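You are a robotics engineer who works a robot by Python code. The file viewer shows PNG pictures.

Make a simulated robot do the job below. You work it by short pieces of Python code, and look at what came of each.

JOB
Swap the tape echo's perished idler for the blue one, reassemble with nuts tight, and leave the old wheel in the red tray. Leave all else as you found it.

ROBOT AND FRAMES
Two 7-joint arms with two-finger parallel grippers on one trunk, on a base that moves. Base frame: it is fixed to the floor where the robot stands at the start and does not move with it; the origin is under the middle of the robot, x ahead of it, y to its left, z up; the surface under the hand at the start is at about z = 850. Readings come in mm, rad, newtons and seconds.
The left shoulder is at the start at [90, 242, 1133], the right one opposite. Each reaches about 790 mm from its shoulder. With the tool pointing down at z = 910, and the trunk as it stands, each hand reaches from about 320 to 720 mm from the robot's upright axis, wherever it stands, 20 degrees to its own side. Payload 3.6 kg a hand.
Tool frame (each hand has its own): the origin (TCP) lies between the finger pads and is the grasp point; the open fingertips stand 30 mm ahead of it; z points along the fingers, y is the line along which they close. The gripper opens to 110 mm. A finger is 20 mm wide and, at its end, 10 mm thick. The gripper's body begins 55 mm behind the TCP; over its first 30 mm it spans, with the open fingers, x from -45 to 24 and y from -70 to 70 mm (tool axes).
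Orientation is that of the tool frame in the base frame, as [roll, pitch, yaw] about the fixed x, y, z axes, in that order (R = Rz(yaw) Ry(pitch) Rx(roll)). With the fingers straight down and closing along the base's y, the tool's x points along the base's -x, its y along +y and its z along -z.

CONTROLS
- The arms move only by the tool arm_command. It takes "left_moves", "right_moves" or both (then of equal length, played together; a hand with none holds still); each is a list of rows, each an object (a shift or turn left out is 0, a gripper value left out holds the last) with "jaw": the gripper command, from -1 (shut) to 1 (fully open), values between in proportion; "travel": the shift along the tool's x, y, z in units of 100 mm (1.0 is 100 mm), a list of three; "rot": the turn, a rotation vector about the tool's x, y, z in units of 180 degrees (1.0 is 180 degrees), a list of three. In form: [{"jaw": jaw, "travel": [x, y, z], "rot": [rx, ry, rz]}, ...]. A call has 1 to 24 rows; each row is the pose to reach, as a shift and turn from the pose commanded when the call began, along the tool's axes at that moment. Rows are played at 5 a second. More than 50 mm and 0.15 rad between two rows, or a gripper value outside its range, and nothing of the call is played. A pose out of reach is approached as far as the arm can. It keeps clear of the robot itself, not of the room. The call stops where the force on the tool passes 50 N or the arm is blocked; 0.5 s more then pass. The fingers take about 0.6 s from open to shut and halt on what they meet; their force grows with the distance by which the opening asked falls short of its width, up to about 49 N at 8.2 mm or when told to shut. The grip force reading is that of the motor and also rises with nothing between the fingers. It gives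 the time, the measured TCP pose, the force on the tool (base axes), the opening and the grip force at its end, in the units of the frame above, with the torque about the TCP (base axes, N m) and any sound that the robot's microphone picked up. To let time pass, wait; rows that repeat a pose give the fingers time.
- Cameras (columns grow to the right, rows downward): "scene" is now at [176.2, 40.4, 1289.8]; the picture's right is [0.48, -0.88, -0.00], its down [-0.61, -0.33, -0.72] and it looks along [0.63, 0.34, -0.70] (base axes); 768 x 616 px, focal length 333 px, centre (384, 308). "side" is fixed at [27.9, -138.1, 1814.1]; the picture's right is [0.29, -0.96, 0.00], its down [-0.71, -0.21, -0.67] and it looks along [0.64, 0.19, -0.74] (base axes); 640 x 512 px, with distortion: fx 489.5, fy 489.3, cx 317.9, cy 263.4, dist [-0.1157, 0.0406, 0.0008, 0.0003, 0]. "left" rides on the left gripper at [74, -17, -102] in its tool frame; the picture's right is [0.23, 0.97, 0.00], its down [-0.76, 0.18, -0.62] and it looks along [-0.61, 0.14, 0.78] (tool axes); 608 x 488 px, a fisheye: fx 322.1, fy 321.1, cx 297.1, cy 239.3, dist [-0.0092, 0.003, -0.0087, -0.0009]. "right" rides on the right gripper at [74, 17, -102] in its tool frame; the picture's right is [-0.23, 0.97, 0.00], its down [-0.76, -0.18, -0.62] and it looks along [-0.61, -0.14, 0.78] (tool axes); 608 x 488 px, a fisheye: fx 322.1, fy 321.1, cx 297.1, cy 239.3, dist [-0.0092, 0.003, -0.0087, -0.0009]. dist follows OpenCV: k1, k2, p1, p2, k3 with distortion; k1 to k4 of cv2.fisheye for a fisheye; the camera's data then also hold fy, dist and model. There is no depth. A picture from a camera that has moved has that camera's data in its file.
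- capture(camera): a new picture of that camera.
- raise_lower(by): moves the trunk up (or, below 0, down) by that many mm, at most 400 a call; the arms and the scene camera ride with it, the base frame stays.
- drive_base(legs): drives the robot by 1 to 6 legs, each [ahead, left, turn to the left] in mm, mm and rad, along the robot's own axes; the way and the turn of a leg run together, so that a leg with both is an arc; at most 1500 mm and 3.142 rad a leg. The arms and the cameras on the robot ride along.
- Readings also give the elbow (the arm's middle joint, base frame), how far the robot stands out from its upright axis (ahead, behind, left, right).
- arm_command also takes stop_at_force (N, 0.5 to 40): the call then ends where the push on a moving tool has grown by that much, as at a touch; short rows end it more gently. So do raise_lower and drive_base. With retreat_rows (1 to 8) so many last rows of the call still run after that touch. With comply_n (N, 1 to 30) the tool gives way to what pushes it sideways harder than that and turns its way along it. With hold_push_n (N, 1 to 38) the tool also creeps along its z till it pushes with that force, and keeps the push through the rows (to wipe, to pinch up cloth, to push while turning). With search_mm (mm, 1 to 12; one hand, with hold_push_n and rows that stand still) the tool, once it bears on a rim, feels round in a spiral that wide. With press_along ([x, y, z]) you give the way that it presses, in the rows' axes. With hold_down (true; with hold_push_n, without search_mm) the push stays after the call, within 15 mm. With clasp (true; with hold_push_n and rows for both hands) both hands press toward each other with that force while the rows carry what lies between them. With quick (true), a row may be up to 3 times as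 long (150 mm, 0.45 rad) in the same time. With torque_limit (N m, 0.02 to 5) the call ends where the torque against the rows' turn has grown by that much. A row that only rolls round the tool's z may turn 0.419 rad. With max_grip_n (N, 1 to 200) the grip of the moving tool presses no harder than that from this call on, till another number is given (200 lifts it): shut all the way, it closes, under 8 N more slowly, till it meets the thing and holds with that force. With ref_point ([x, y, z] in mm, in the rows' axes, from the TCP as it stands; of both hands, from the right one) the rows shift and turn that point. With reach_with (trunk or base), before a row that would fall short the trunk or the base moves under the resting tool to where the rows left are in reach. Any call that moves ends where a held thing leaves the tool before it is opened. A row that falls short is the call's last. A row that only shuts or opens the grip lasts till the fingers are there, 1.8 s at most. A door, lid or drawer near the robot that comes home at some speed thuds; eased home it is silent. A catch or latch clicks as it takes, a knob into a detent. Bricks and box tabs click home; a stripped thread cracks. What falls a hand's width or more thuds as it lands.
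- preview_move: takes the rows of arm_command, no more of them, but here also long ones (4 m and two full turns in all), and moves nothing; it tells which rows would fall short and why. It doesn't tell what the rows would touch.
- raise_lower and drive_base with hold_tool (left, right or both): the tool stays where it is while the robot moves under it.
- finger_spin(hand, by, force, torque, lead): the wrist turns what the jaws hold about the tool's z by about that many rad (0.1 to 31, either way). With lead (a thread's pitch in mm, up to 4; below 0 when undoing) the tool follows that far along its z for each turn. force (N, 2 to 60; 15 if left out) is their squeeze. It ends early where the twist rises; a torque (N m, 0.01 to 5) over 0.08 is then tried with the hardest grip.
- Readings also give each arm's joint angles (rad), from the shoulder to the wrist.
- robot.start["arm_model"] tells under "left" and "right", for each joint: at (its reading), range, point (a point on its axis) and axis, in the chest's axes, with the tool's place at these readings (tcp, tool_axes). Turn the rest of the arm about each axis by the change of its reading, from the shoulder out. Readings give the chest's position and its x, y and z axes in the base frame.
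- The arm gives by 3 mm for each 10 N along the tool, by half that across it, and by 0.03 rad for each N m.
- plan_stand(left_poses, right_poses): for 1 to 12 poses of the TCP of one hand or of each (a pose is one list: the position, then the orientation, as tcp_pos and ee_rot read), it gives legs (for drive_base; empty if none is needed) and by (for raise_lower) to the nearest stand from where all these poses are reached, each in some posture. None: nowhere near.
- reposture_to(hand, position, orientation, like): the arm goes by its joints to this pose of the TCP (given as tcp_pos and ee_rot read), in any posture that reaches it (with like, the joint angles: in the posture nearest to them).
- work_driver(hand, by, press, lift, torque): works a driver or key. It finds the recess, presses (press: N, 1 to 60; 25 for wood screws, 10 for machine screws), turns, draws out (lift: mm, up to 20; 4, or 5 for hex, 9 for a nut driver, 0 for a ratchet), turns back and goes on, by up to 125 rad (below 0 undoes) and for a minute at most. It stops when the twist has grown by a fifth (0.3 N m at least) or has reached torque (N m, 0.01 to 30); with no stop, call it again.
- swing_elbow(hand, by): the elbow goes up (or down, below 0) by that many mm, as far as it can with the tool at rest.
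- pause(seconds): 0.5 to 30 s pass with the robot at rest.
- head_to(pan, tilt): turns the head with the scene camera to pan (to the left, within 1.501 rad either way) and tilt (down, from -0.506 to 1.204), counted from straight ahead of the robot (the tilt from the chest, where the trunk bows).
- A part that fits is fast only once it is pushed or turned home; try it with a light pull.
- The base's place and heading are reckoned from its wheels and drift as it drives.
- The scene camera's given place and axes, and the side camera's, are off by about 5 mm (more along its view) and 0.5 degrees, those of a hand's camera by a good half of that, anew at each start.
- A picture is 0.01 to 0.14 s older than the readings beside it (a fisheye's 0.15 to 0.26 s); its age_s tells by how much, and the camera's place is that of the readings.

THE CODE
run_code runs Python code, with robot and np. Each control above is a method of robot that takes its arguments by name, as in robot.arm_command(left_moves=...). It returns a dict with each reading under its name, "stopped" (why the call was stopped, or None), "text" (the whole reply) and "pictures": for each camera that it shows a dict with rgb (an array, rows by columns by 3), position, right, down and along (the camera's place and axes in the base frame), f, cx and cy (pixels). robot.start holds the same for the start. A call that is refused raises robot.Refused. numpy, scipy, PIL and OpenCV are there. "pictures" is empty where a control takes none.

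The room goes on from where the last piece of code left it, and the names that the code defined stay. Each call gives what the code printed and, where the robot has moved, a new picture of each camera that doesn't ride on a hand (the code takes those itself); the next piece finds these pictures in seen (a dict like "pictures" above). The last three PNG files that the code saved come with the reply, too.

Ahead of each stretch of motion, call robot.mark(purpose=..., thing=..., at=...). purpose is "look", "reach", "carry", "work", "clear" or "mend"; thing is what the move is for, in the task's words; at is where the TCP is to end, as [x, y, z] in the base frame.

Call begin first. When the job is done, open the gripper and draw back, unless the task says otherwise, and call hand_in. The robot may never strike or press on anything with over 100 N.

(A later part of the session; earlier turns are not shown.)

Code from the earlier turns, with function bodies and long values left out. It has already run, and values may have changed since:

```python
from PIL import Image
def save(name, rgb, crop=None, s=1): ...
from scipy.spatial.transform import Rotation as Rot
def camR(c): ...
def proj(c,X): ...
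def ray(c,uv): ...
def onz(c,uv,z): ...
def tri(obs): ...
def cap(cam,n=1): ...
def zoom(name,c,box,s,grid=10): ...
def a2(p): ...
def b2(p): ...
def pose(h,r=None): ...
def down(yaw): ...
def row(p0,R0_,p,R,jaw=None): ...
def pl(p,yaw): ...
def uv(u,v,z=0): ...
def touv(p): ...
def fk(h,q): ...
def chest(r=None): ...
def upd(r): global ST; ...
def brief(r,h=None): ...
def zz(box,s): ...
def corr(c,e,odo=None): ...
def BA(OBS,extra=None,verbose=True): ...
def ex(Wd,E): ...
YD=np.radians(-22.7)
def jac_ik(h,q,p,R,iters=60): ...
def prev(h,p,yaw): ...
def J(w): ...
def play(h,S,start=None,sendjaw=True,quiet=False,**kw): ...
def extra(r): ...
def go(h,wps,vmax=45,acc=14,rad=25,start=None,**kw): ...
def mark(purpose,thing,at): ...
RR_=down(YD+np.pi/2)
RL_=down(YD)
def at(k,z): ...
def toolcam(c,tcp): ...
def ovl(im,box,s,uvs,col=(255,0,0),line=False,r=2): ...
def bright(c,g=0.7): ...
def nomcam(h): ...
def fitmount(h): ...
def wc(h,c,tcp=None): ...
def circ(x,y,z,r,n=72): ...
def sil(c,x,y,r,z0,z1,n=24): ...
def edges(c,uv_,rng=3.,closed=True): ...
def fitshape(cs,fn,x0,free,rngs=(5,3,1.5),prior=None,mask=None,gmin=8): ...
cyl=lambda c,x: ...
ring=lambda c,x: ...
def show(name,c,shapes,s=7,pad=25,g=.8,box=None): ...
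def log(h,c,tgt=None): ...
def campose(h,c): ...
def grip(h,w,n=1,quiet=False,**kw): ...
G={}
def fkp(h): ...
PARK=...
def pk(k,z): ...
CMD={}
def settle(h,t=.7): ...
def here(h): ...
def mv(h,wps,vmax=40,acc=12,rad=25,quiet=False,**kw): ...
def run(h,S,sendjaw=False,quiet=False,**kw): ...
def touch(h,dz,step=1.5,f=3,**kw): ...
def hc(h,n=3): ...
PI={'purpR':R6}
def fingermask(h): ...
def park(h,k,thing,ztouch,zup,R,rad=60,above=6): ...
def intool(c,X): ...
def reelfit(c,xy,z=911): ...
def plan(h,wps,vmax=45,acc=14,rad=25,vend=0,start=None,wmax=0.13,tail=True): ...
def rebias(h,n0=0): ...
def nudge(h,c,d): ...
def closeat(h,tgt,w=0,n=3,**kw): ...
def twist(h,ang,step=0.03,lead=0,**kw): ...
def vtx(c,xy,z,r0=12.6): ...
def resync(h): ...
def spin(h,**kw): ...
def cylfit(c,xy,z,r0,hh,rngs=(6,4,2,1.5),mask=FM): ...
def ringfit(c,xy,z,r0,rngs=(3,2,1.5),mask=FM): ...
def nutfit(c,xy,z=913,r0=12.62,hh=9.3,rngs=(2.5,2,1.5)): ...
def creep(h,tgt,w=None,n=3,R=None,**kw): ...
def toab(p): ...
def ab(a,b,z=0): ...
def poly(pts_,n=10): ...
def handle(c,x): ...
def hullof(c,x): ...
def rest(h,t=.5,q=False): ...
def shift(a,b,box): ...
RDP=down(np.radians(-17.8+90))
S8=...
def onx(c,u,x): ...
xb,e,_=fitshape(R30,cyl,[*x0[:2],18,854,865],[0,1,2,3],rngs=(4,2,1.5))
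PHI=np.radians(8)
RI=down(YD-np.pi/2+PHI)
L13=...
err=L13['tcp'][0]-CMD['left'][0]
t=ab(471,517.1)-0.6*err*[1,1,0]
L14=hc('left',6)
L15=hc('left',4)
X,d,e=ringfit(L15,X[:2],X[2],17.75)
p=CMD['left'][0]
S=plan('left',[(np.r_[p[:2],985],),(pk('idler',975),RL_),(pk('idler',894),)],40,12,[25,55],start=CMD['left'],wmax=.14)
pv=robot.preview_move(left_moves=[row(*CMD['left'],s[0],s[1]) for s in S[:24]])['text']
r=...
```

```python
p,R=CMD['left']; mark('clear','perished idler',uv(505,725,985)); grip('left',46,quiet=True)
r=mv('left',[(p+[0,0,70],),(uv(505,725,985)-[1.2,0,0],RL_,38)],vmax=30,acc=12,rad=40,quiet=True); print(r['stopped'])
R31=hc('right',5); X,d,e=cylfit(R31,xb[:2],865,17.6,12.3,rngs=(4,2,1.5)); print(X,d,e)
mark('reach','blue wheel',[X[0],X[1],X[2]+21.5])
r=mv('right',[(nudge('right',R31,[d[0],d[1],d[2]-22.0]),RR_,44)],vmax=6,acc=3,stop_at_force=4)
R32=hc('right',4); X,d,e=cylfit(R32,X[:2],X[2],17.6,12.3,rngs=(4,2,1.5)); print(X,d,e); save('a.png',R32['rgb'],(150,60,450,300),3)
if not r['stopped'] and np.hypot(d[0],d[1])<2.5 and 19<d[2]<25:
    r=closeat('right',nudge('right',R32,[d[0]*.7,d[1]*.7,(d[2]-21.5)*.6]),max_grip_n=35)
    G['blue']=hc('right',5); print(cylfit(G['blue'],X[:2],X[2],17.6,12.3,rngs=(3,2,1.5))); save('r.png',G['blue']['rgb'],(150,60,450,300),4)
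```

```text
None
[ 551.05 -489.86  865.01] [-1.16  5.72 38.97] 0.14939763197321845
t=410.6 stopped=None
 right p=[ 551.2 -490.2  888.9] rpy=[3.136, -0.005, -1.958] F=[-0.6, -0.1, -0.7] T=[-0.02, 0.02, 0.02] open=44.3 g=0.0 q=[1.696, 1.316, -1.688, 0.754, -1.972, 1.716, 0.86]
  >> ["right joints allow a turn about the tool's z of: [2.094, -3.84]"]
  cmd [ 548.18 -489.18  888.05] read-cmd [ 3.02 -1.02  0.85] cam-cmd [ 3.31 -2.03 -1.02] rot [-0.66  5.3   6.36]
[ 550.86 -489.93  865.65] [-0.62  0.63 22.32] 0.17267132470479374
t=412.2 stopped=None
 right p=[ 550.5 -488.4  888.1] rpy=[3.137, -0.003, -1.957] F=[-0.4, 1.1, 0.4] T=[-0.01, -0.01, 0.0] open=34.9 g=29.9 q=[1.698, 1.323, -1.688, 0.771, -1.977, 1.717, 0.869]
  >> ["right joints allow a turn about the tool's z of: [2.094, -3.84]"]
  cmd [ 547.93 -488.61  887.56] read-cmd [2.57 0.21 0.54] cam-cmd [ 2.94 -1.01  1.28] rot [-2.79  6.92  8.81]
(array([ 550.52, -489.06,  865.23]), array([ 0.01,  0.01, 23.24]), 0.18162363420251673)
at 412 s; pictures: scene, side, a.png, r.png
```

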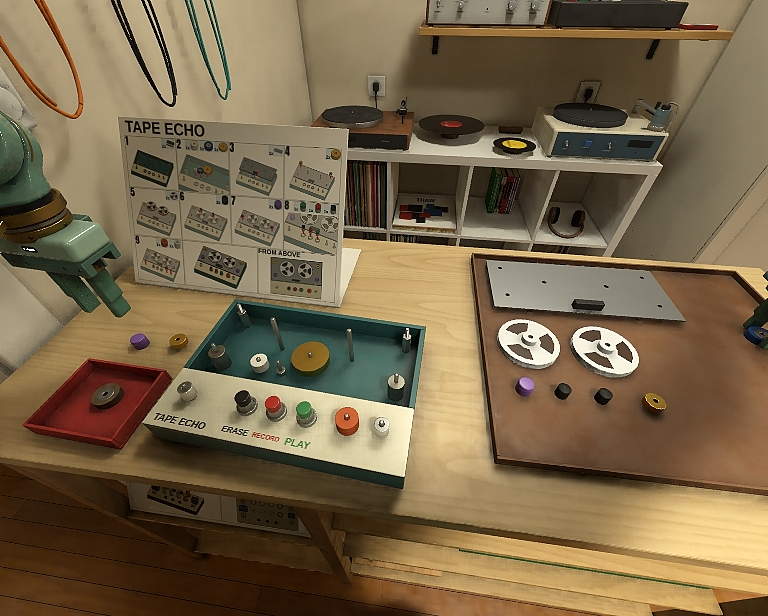

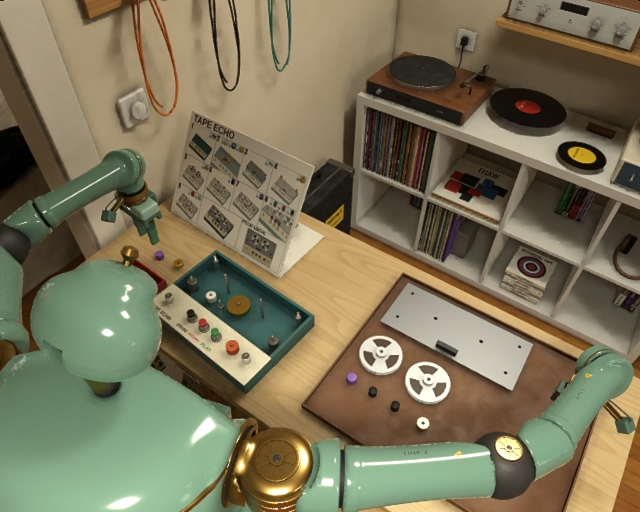

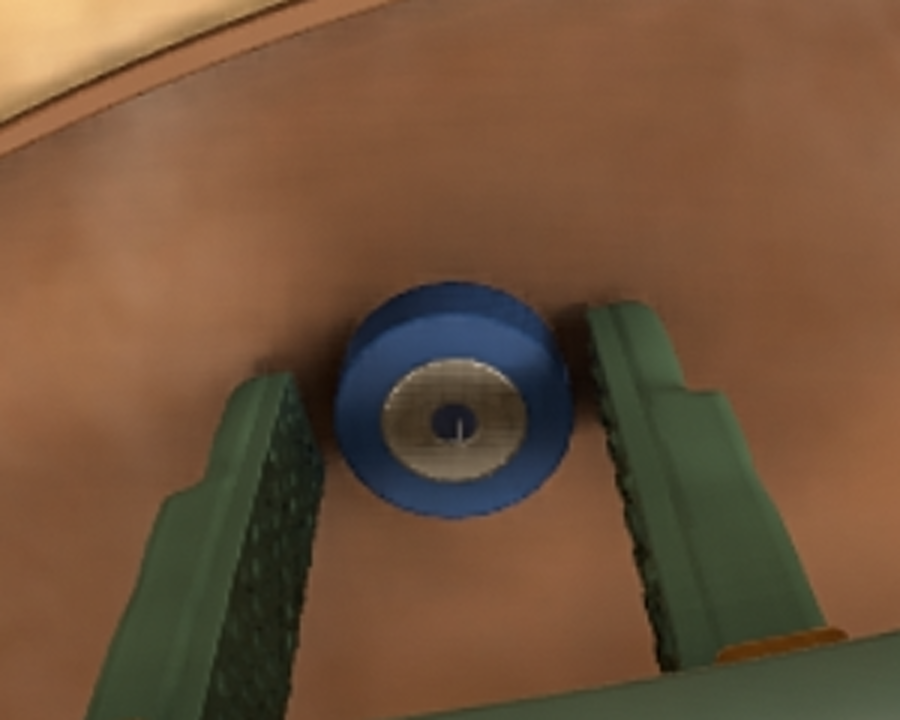

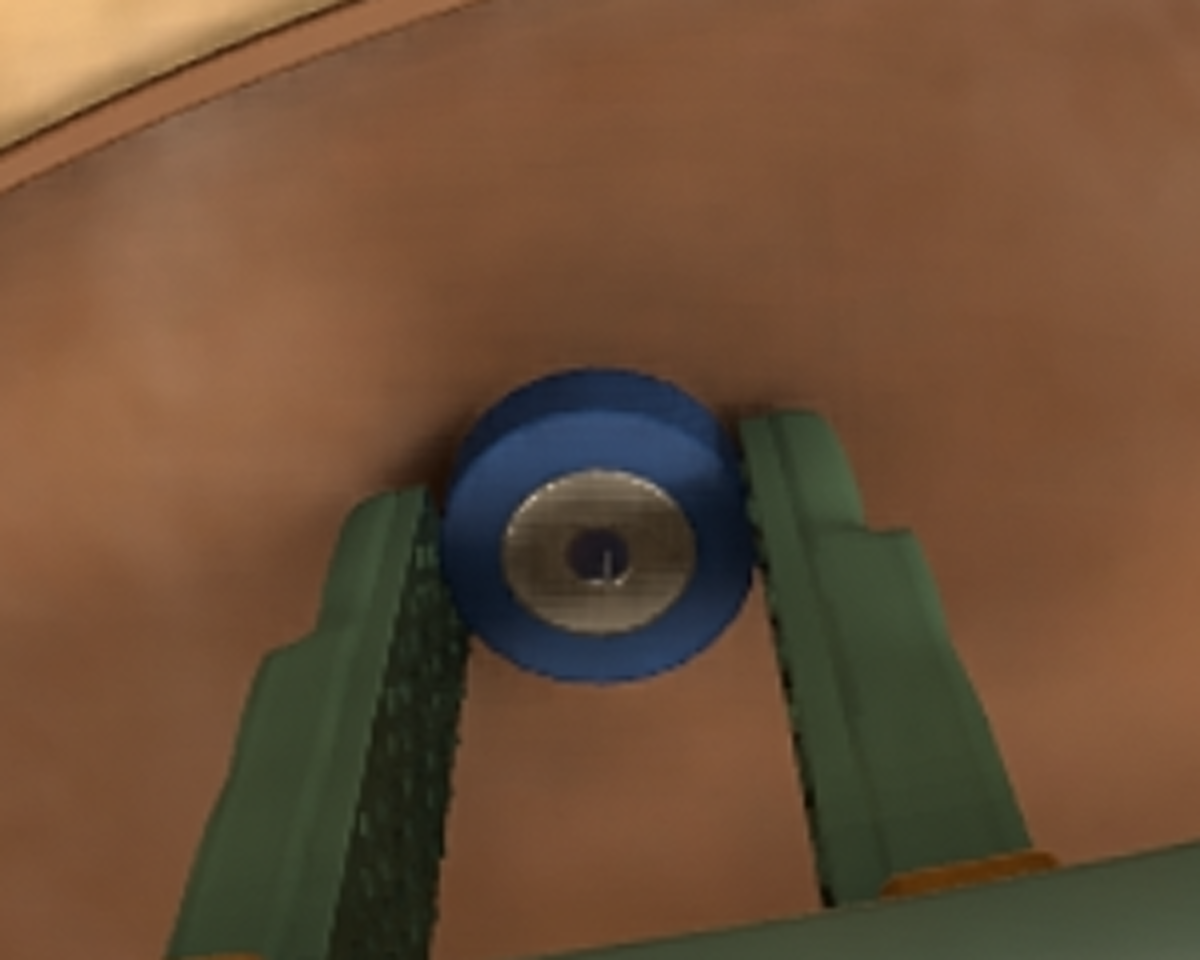

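```python
RB=down(YD+np.pi/2+PHI)
p=CMD['right'][0]; t=ab(470.7,517.4)-[0.8,0,0]; mark('carry','blue wheel',t+[0,0,902])
S=plan('right',[(np.r_[p[:2]+[-8,15],985],),(t+[0,0,992],RB),(t+[0,0,982],)],48,14,[75,12],start=CMD['right'],wmax=.14)
pv=robot.preview_move(right_moves=[row(*CMD['right'],s[0],s[1]) for s in S[::2]+[S[-1]]])['text']; print(len(S),pv)
if pv.startswith('every'):
    r=run('right',S); rest('right')
    R33=hc('right',6); save('r.png',bright(R33)['rgb'],(150,0,450,260),4); print(R33['tcp'][0],toab(R33['tcp'][0]))
    print(cylfit(R33,R33['tcp'][0][:2],R33['tcp'][0][2]-23,17.6,12.3,rngs=(3,2,1.5)))
```

```text
24 every row is in reach
t=417.2 stopped=None
 right p=[628.7 296.1 981. ] rpy=[-3.14, -0.001, -1.82] F=[-0.3, 0.9, -0.4] T=[0.02, 0.01, 0.01] open=34.9 g=29.3 q=[1.836, -0.037, -1.511, 1.299, -2.197, 2.018, 2.484]
  >> ["right joints allow a turn about the tool's z of: [0.873, -5.585]"]
  cmd [633.11 295.68 982.  ] read-cmd [-4.41  0.42 -1.  ] cam-cmd [-4.53 -1.13 -0.86] rot [-2.32  0.1   4.78]
rest 417.7 [-4.61  0.52 -0.8 ] [-3.14, -0.001, -1.82] F [0.31, 0.15, -0.23] T [0.0, 0.01, -0.01]
[628.45 295.42 981.26] [465.77 515.06 981.26]
(array([630.  , 297.64, 963.38]), array([-2.56, -0.93, 17.88]), 0.1017089602451291)
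at 418 s; pictures: scene, side, r.png
```

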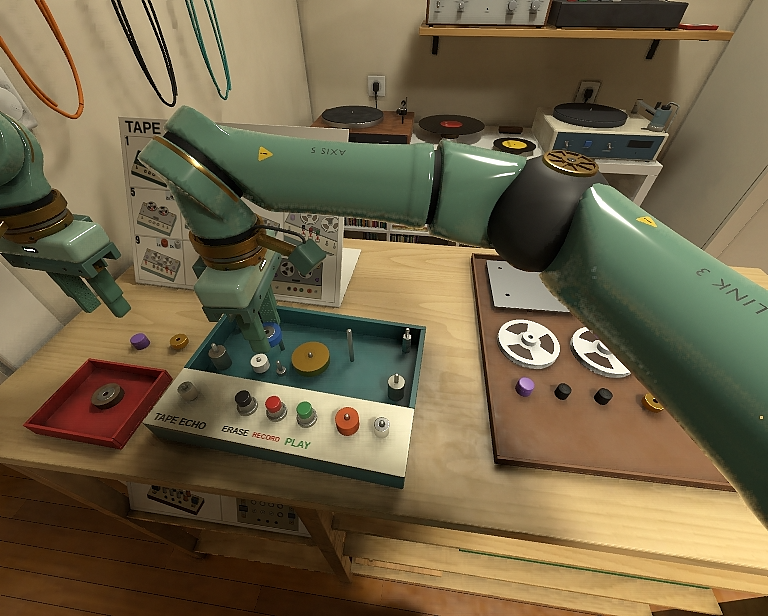

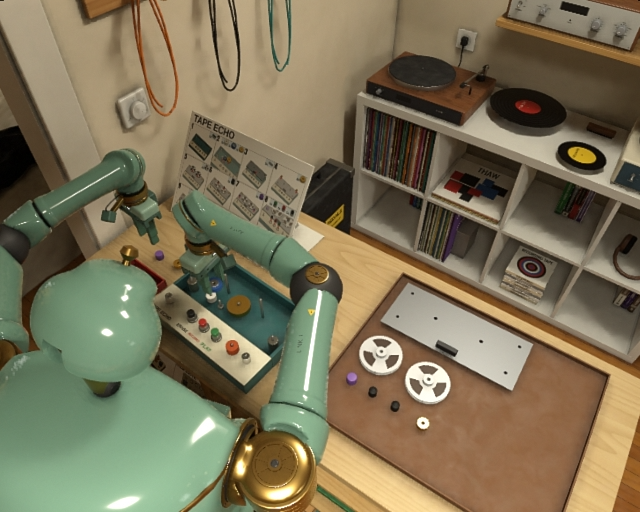

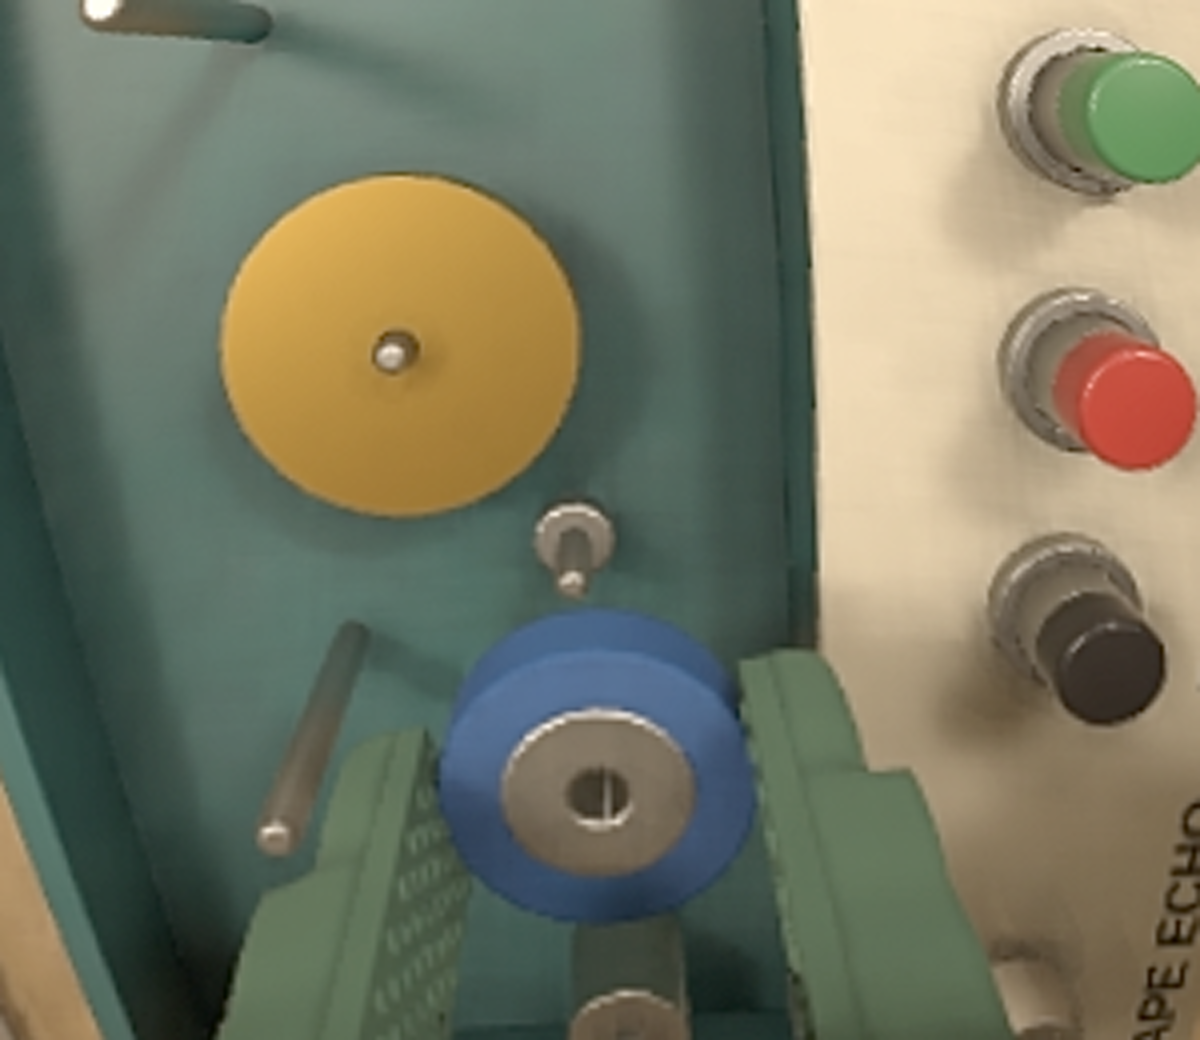

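```python
r33=zz((150,0),4)
Xf,df,e=ringfit(R33,onz(R33,r33((400,347)),881)[:2],881,28.0,rngs=(4,2,1.5)); print('fly',toab(Xf),df,e)
for z in (Xf[2]-14.5,Xf[2]-13):
    x,e,_=fitshape(R33,ring,[*onz(R33,r33((575,540)),z)[:2],7,z],[0,1,2],rngs=(2,1.5,1)); print('shoulder',toab([x[0],x[1],z]),x[2],e)
print('pin top',toab(onz(R33,r33((571,584)),Xf[2]+6)),'fly pin',toab(onz(R33,r33((390,357)),Xf[2]+6)),'spindle',toab(onz(R33,r33((275,838)),931)))
# the same pair as the left camera saw it
for c in (L13,L14,L15):
    a,_,_=ringfit(c,ab(494.4,477)[:2],881,28.0,rngs=(4,2,1.5)); b,_,_=ringfit(c,ab(470.7,517.3)[:2],879.3,17.75,rngs=(4,2,1.5)); print(toab(a),toab(b),toab(b)-toab(a))
Xw,dw,e=ringfit(R33,R33['tcp'][0][:2],R33['tcp'][0][2]-23,17.6,rngs=(2,1.5,1)); print('wheel',dw,e)
print(ringfit(G['blue'],G['blue']['tcp'][0][:2],G['blue']['tcp'][0][2]-23,17.6,rngs=(2,1.5,1))[1])
show('a.png',R33,[circ(*Xf,28),circ(x[0],x[1],z,x[2]),circ(*Xw,17.6)],s=6,pad=8)
```

```text
fly [493.72 477.39 881.05] [ 41.14 -22.11 100.3 ] 0.0007460137710765479
shoulder [470.07 517.34 866.55] 6.564527672840514 0.16075718779477666
shoulder [470.   516.8  868.05] 6.518427500229937 0.1603606206020693
pin top [470.17 517.67 887.05] fly pin [493.71 477.47 887.05] spindle [512.8  534.05 931.  ]
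[495.3  475.34 878.05] [470.79 517.52 881.26] [-24.51  42.18   3.21]
[494.2  476.86 880.34] [470.43 516.8  878.65] [-23.77  39.94  -1.69]
[490.65 484.17 889.74] [470.15 517.91 879.27] [-20.5   33.74 -10.47]
wheel [-0.29 -0.16 24.84] 0.06950752139167386
[ 0.59  0.07 22.52]
at 418 s; pictures: a.png
```

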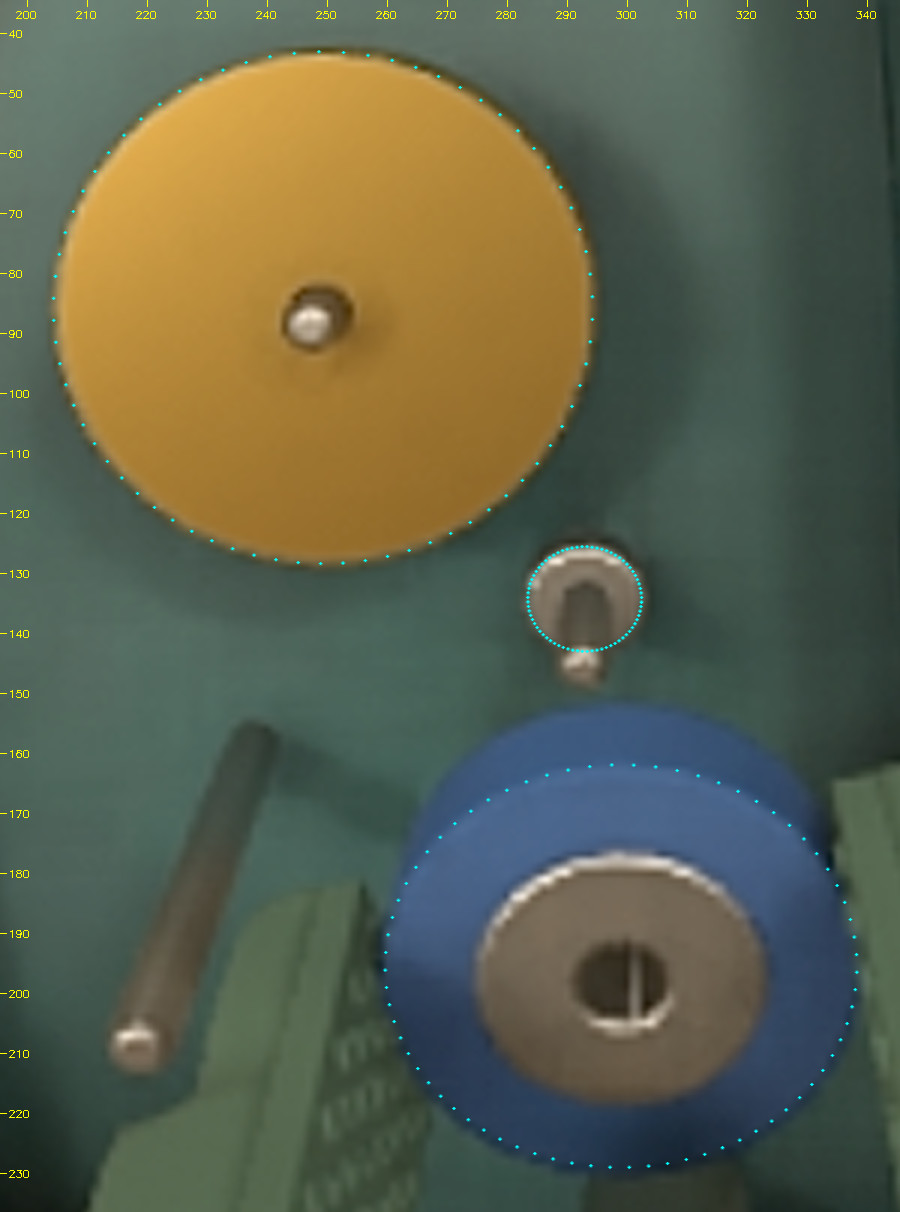

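```python
def setbias(h,c,drot=None):
    R=CMD[h][1] if drot is None else Rot.from_rotvec(np.array(drot)/1e3)*CMD[h][1]
    CMD[h]=(c['tcp'][0].copy(),R)
setbias('right',R33,[-2,1,6])
POST=Xf+ab(-23.6,40.0); print(POST)
r=mv('right',[(np.r_[POST[:2],955],RB),(np.r_[POST[:2],927.5],)],vmax=14,acc=5,rad=12); rest('right')
def postoff(c):
    Xf,df,e=ringfit(c,ab(493.7,477.4)[:2],881,28.0,rngs=(5,3,2,1.5)); P_=Xf+ab(-23.6,40.0,6); d=intool(c,P_); print('fly',toab(Xf),'e',round(e,2),'pin tip in tool',d); return d
R34=hc('right',5); d=postoff(R34); save('r.png',bright(R34)['rgb'],(150,20,450,280),4)
```

```text
[633.37 295.89 881.05]
t=419.6 stopped=None
 right p=[633.3 297.7 927.4] rpy=[-3.14, -0.001, -1.82] F=[-0.3, -0.1, 0.0] T=[0.03, -0.02, 0.0] open=34.9 g=29.2 q=[1.731, -0.042, -1.55, 1.279, -2.241, 1.927, 2.515]
  >> ["right joints allow a turn about the tool's z of: [0.698, -5.585]"]
  cmd [633.37 295.89 927.5 ] read-cmd [-0.07  1.81 -0.1 ] cam-cmd [ 0.19  0.05 -0.89] rot [-3.29  2.21  4.79]
rest 420.1 [-0.07  1.81  0.  ] [-3.14, -0.001, -1.82] F [0.24, -0.1, 0.16] T [0.02, 0.01, -0.01]
fly [493.44 478.38 880.87] e 0.0 pin tip in tool [-0.18 -0.03 40.19]
at 420 s; pictures: scene, side, r.png
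```

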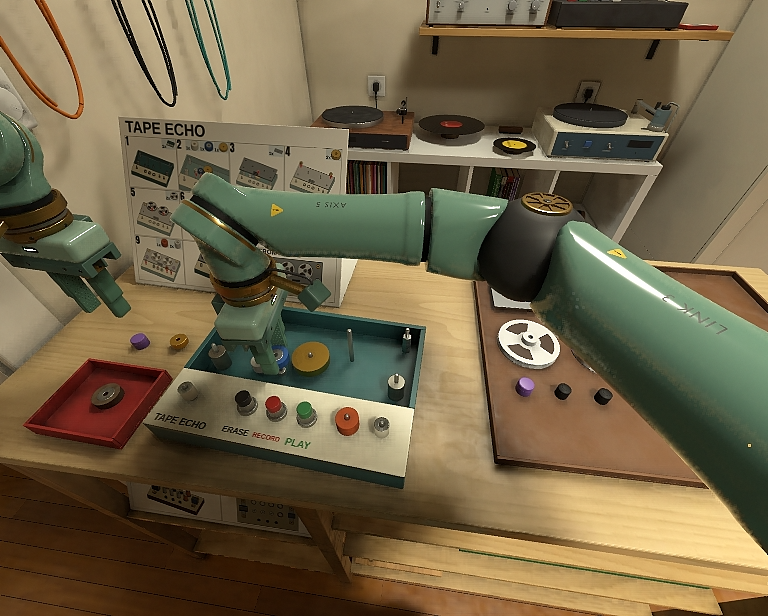

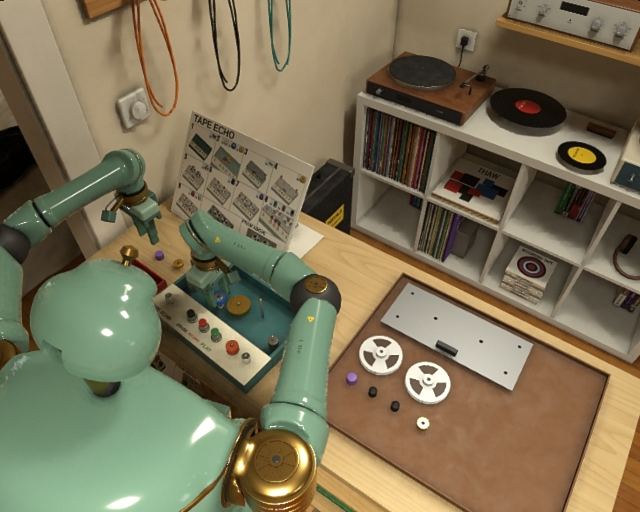

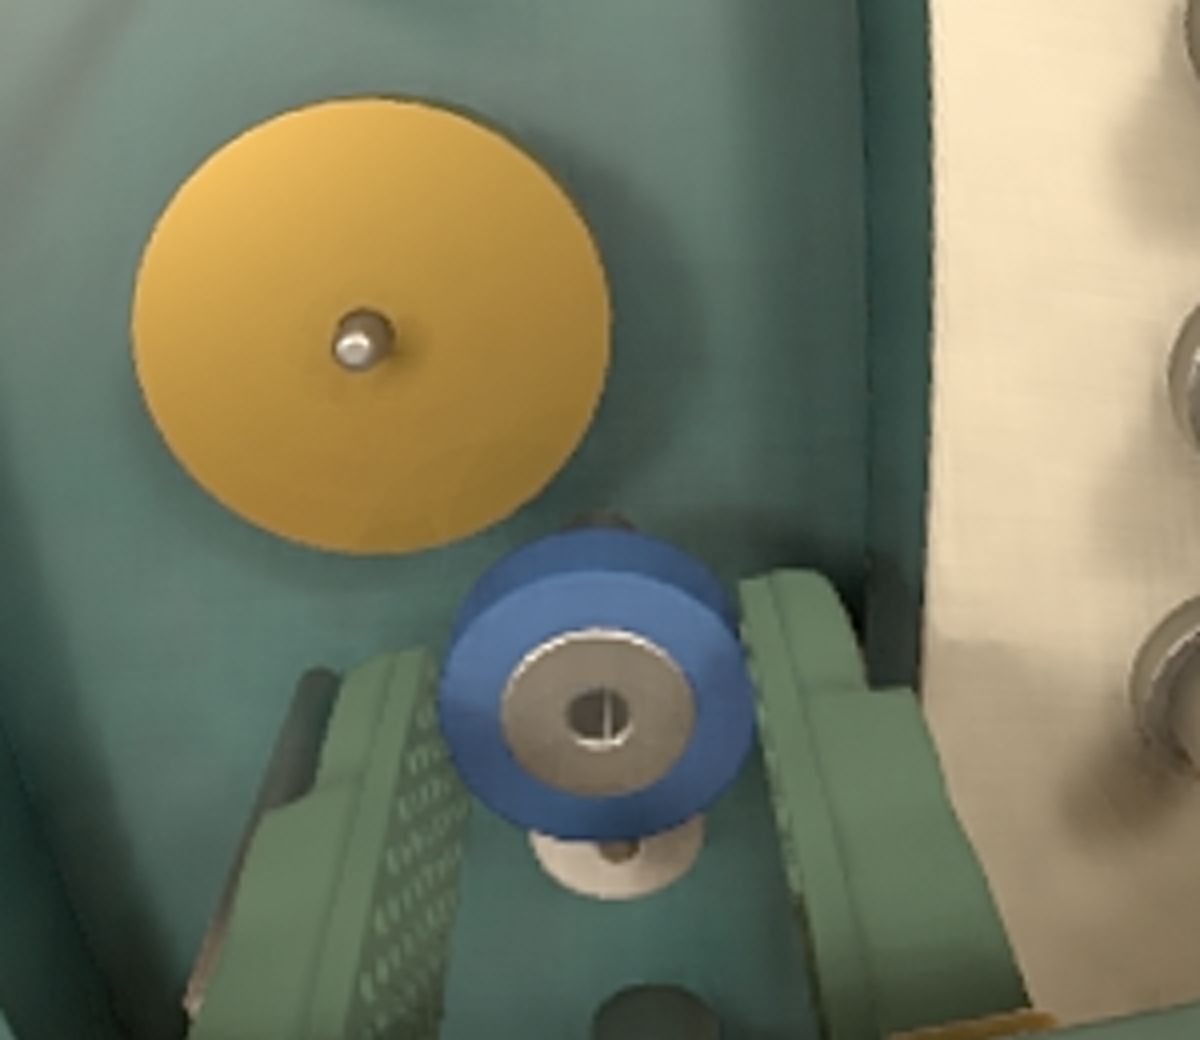

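```python
for c in (R33,R34):
    Xf,df,e=ringfit(c,ab(493.7,477.4)[:2],881,28.0,rngs=(5,3,2,1.5),mask=None); print(toab(Xf),e,intool(c,Xf+ab(-23.6,40.0,6)))
d=intool(R34,Xf+ab(-23.6,40.0,6))
print(toab(onz(R34,zz((150,20),4)((353,348)),Xf[2]+6)))
if np.hypot(d[0]-.2,d[1])<1.0:
    p=nudge('right',R34,[(d[0]-.2)*.7,d[1]*.7,0]); CM=CMD['right'][0]
    S=[(np.r_[p[:2],CM[2]-2*(i+1)],RB,None) for i in range(15)]
    r=run('right',S,stop_at_force=4)
    R35=hc('right',5); save('r.png',bright(R35)['rgb'],(150,20,450,280),4); print(R35['tcp'][0])
```

```text
[493.77 477.7  880.09] 0.13530243560550959 [-2.14 -4.66 95.17]
[493.44 478.41 880.36] 0.11431151983261316 [-0.22 -0.04 40.7 ]
[493.72 478.21 886.36]
t=422.7 stopped=stopped in row 10 (right hand): the force on the tool changed by as much as was asked; the commanded pose now lies on the row's line, as far along as the tool got
 right p=[633.  296.5 908.7] rpy=[3.141, -0.003, -1.82] F=[-2.2, 0.2, -2.3] T=[0.01, 0.05, 0.02] open=34.9 g=29.7 q=[1.696, -0.044, -1.564, 1.271, -2.257, 1.897, 2.524]
  >> ["right joints allow a turn about the tool's z of: [0.698, -5.585]", "stopped in row 10 (right hand): the force on the tool changed by as much as was asked; the commanded pose now lies on the row's line, as far along as the tool got"]
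  cmd [633.47 296.17 908.7 ] read-cmd [-0.47  0.33  0.  ] cam-cmd [ 0.12  0.45 -1.27] rot [-2.97  2.14  5.97]
[633.3  296.56 908.07]
at 423 s; pictures: scene, side, r.png
```

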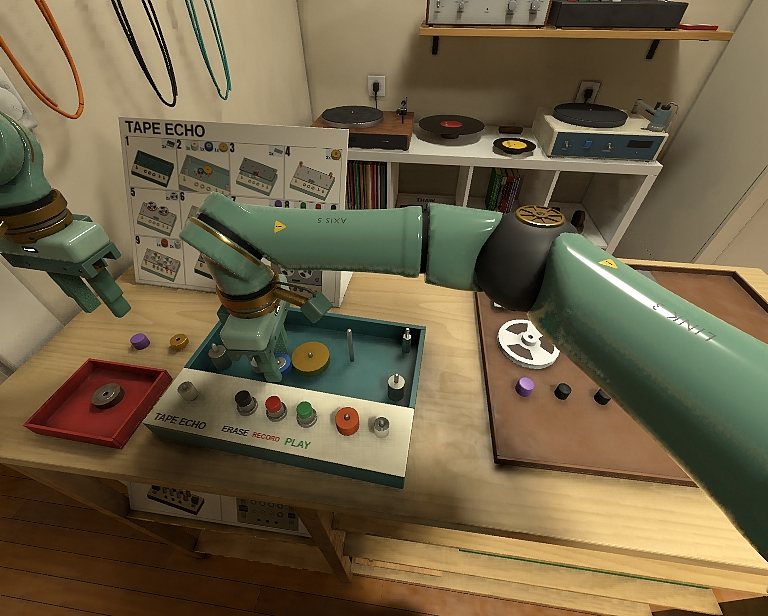

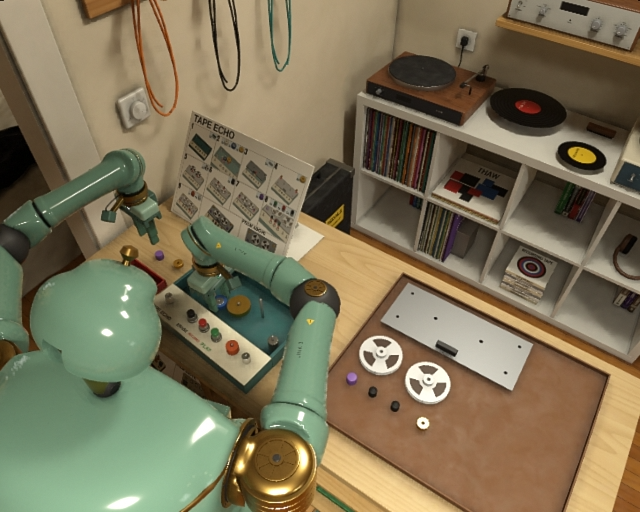

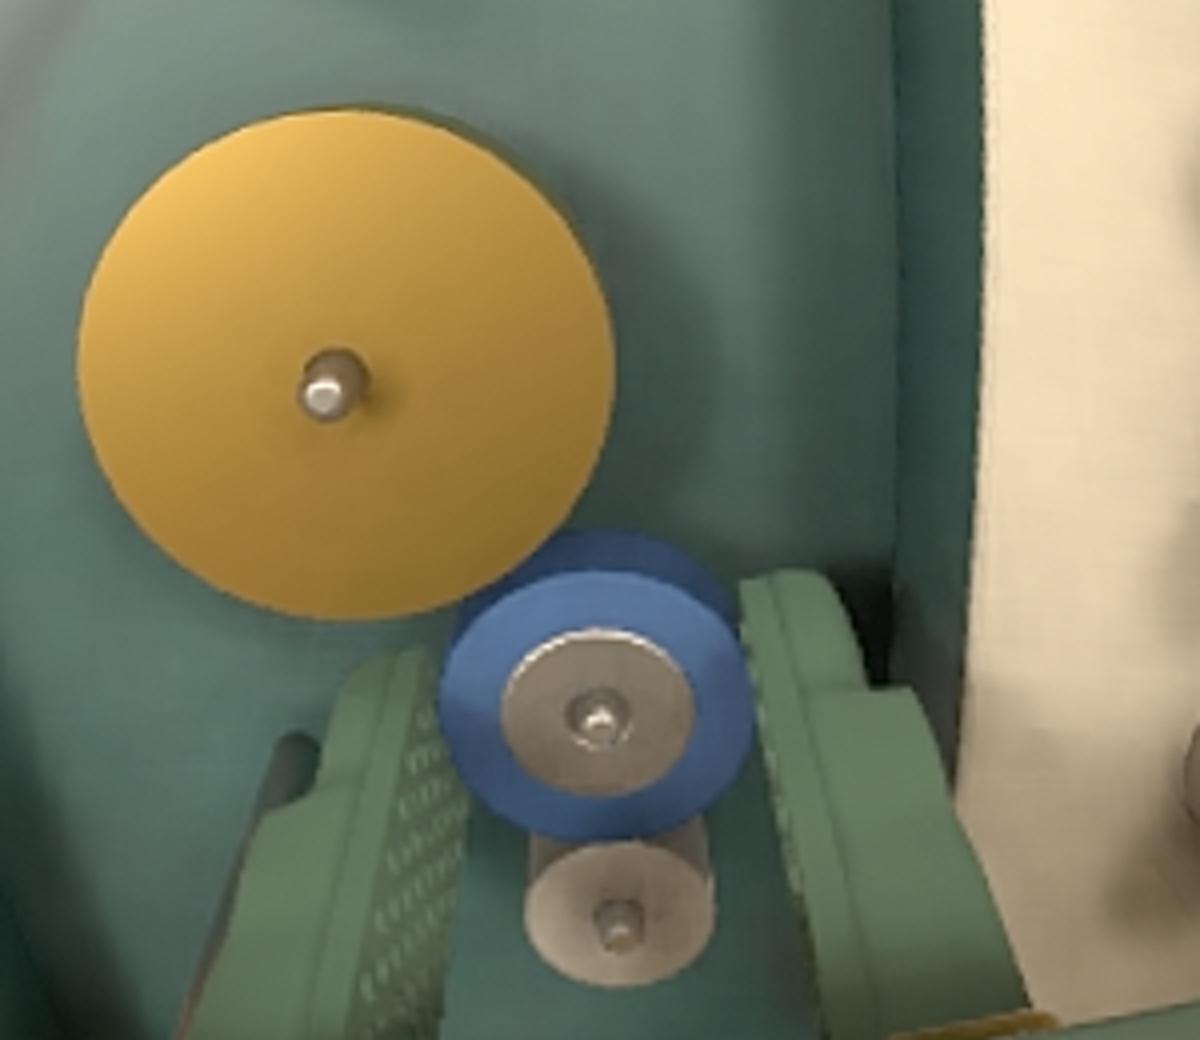

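```python
p=CMD['right'][0]+[-0.3,0,0]
r=run('right',[(p+[0,0,-1.25*(i+1)],RB,None) for i in range(8)],stop_at_force=7)
R36=hc('right',5); save('r.png',bright(R36)['rgb'],(150,20,450,280),4); print(R36['tcp'][0])
Xf,df,e=ringfit(R36,ab(493.7,477.9)[:2],881,28.0,rngs=(5,3,2,1.5),mask=None); print('fly',toab(Xf),df)
```

```text
t=424.9 stopped=stopped in row 8 (right hand): the force on the tool changed by as much as was asked; the commanded pose now lies on the row's line, as far along as the tool got
 right p=[633.8 298.3 902.9] rpy=[-3.139, -0.003, -1.82] F=[0.4, -1.4, 2.2] T=[-0.02, -0.02, 0.02] open=34.9 g=29.5 q=[1.686, -0.045, -1.567, 1.272, -2.264, 1.888, 2.531]
  >> ["right joints allow a turn about the tool's z of: [0.698, -5.585]", "stopped in row 8 (right hand): the force on the tool changed by as much as was asked; the commanded pose now lies on the row's line, as far along as the tool got"]
  cmd [633.17 296.17 902.9 ] read-cmd [0.63 2.13 0.  ] cam-cmd [1.29 0.56 0.03] rot [-3.34 -1.5   4.47]
[634.13 297.52 902.92]
fly [494.14 479.02 880.03] [ 43.14 -17.81  23.05]
at 425 s; pictures: scene, side, r.png
```

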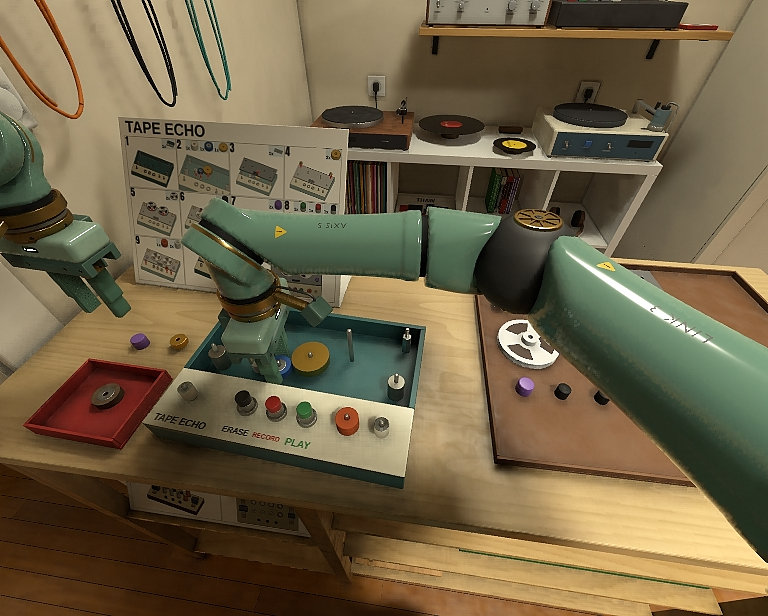

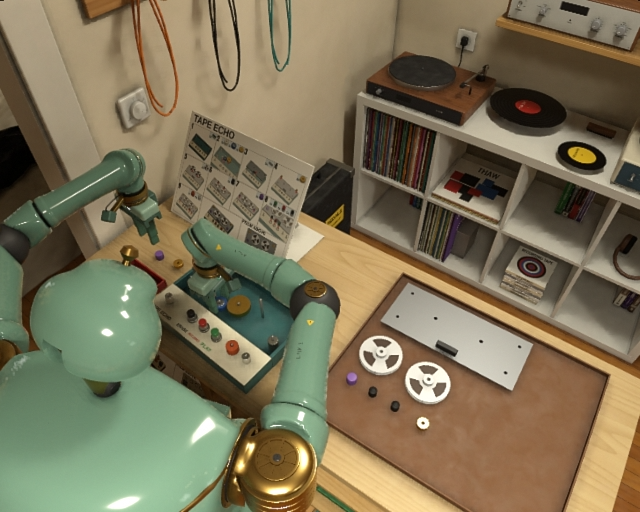

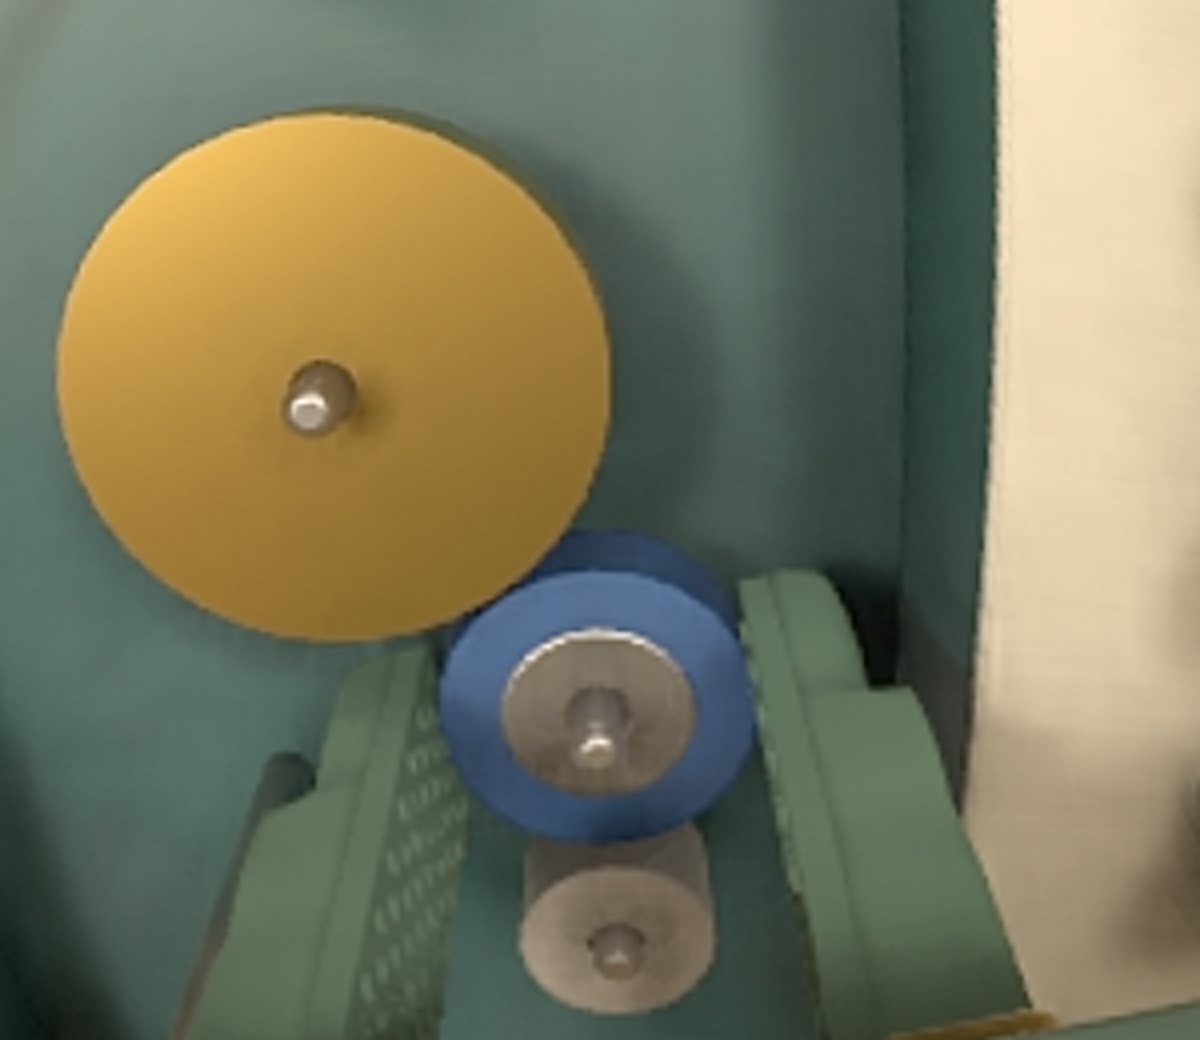

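```python
p,R=CMD['right']; mark('clear','blue wheel',p+[0,0,80]); grip('right',42,quiet=True)
r=mv('right',[(p+[0.5,0.8,8],),(p+[0.5,0.8,72],)],vmax=16,acc=5,rad=4,quiet=True); print(r['stopped'])
R37=hc('right',4); save('a.png',bright(R37)['rgb'],(150,0,450,260),3)
tdeck=PI['deck2']['tcp'][0]; print(tdeck,PI['deck']['tcp'][0])
mark('reach','deck plate',tdeck)
p=CMD['right'][0]
S=plan('right',[(p+[0,0,15],),(np.r_[tdeck[:2],985],RDP,26),(np.r_[tdeck[:2],915],)],45,14,[14,55],start=CMD['right'],wmax=.14); print(len(S))
r=run('right',S,True); rest('right')
R38=hc('right',5); save('r.png',R38['rgb'],s=2)
S10=cap('scene',8); Image.fromarray(np.hstack([zoom(None,S8,(235,330,345,390),6),zoom(None,S10,(235,330,345,390),6)])).save('b.png')
```

```text
None
[ 661.54 -237.77  897.11] [ 660.96 -237.69  896.93]
19
t=431.6 stopped=None
 right p=[ 664.5 -235.9  915.1] rpy=[-3.139, 0.003, -1.875] F=[-0.7, 0.2, 0.5] T=[0.02, 0.0, -0.05] open=26.8 g=0.1 q=[1.775, 1.138, -1.649, 1.419, -2.121, 1.803, 1.59]
  >> ["right joints allow a turn about the tool's z of: [1.396, -4.538]"]
  cmd [ 661.54 -237.77  915.  ] read-cmd [2.96 1.87 0.1 ] cam-cmd [2.77 1.6  0.06] rot [ 3.03 -1.85  1.33]
rest 432.1 [2.96 1.87 0.1 ] [-3.139, 0.003, -1.875] F [0.02, 0.15, -0.13] T [-0.02, -0.02, -0.02]
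at 432 s; pictures: scene, side, a.png, r.png, b.png
```

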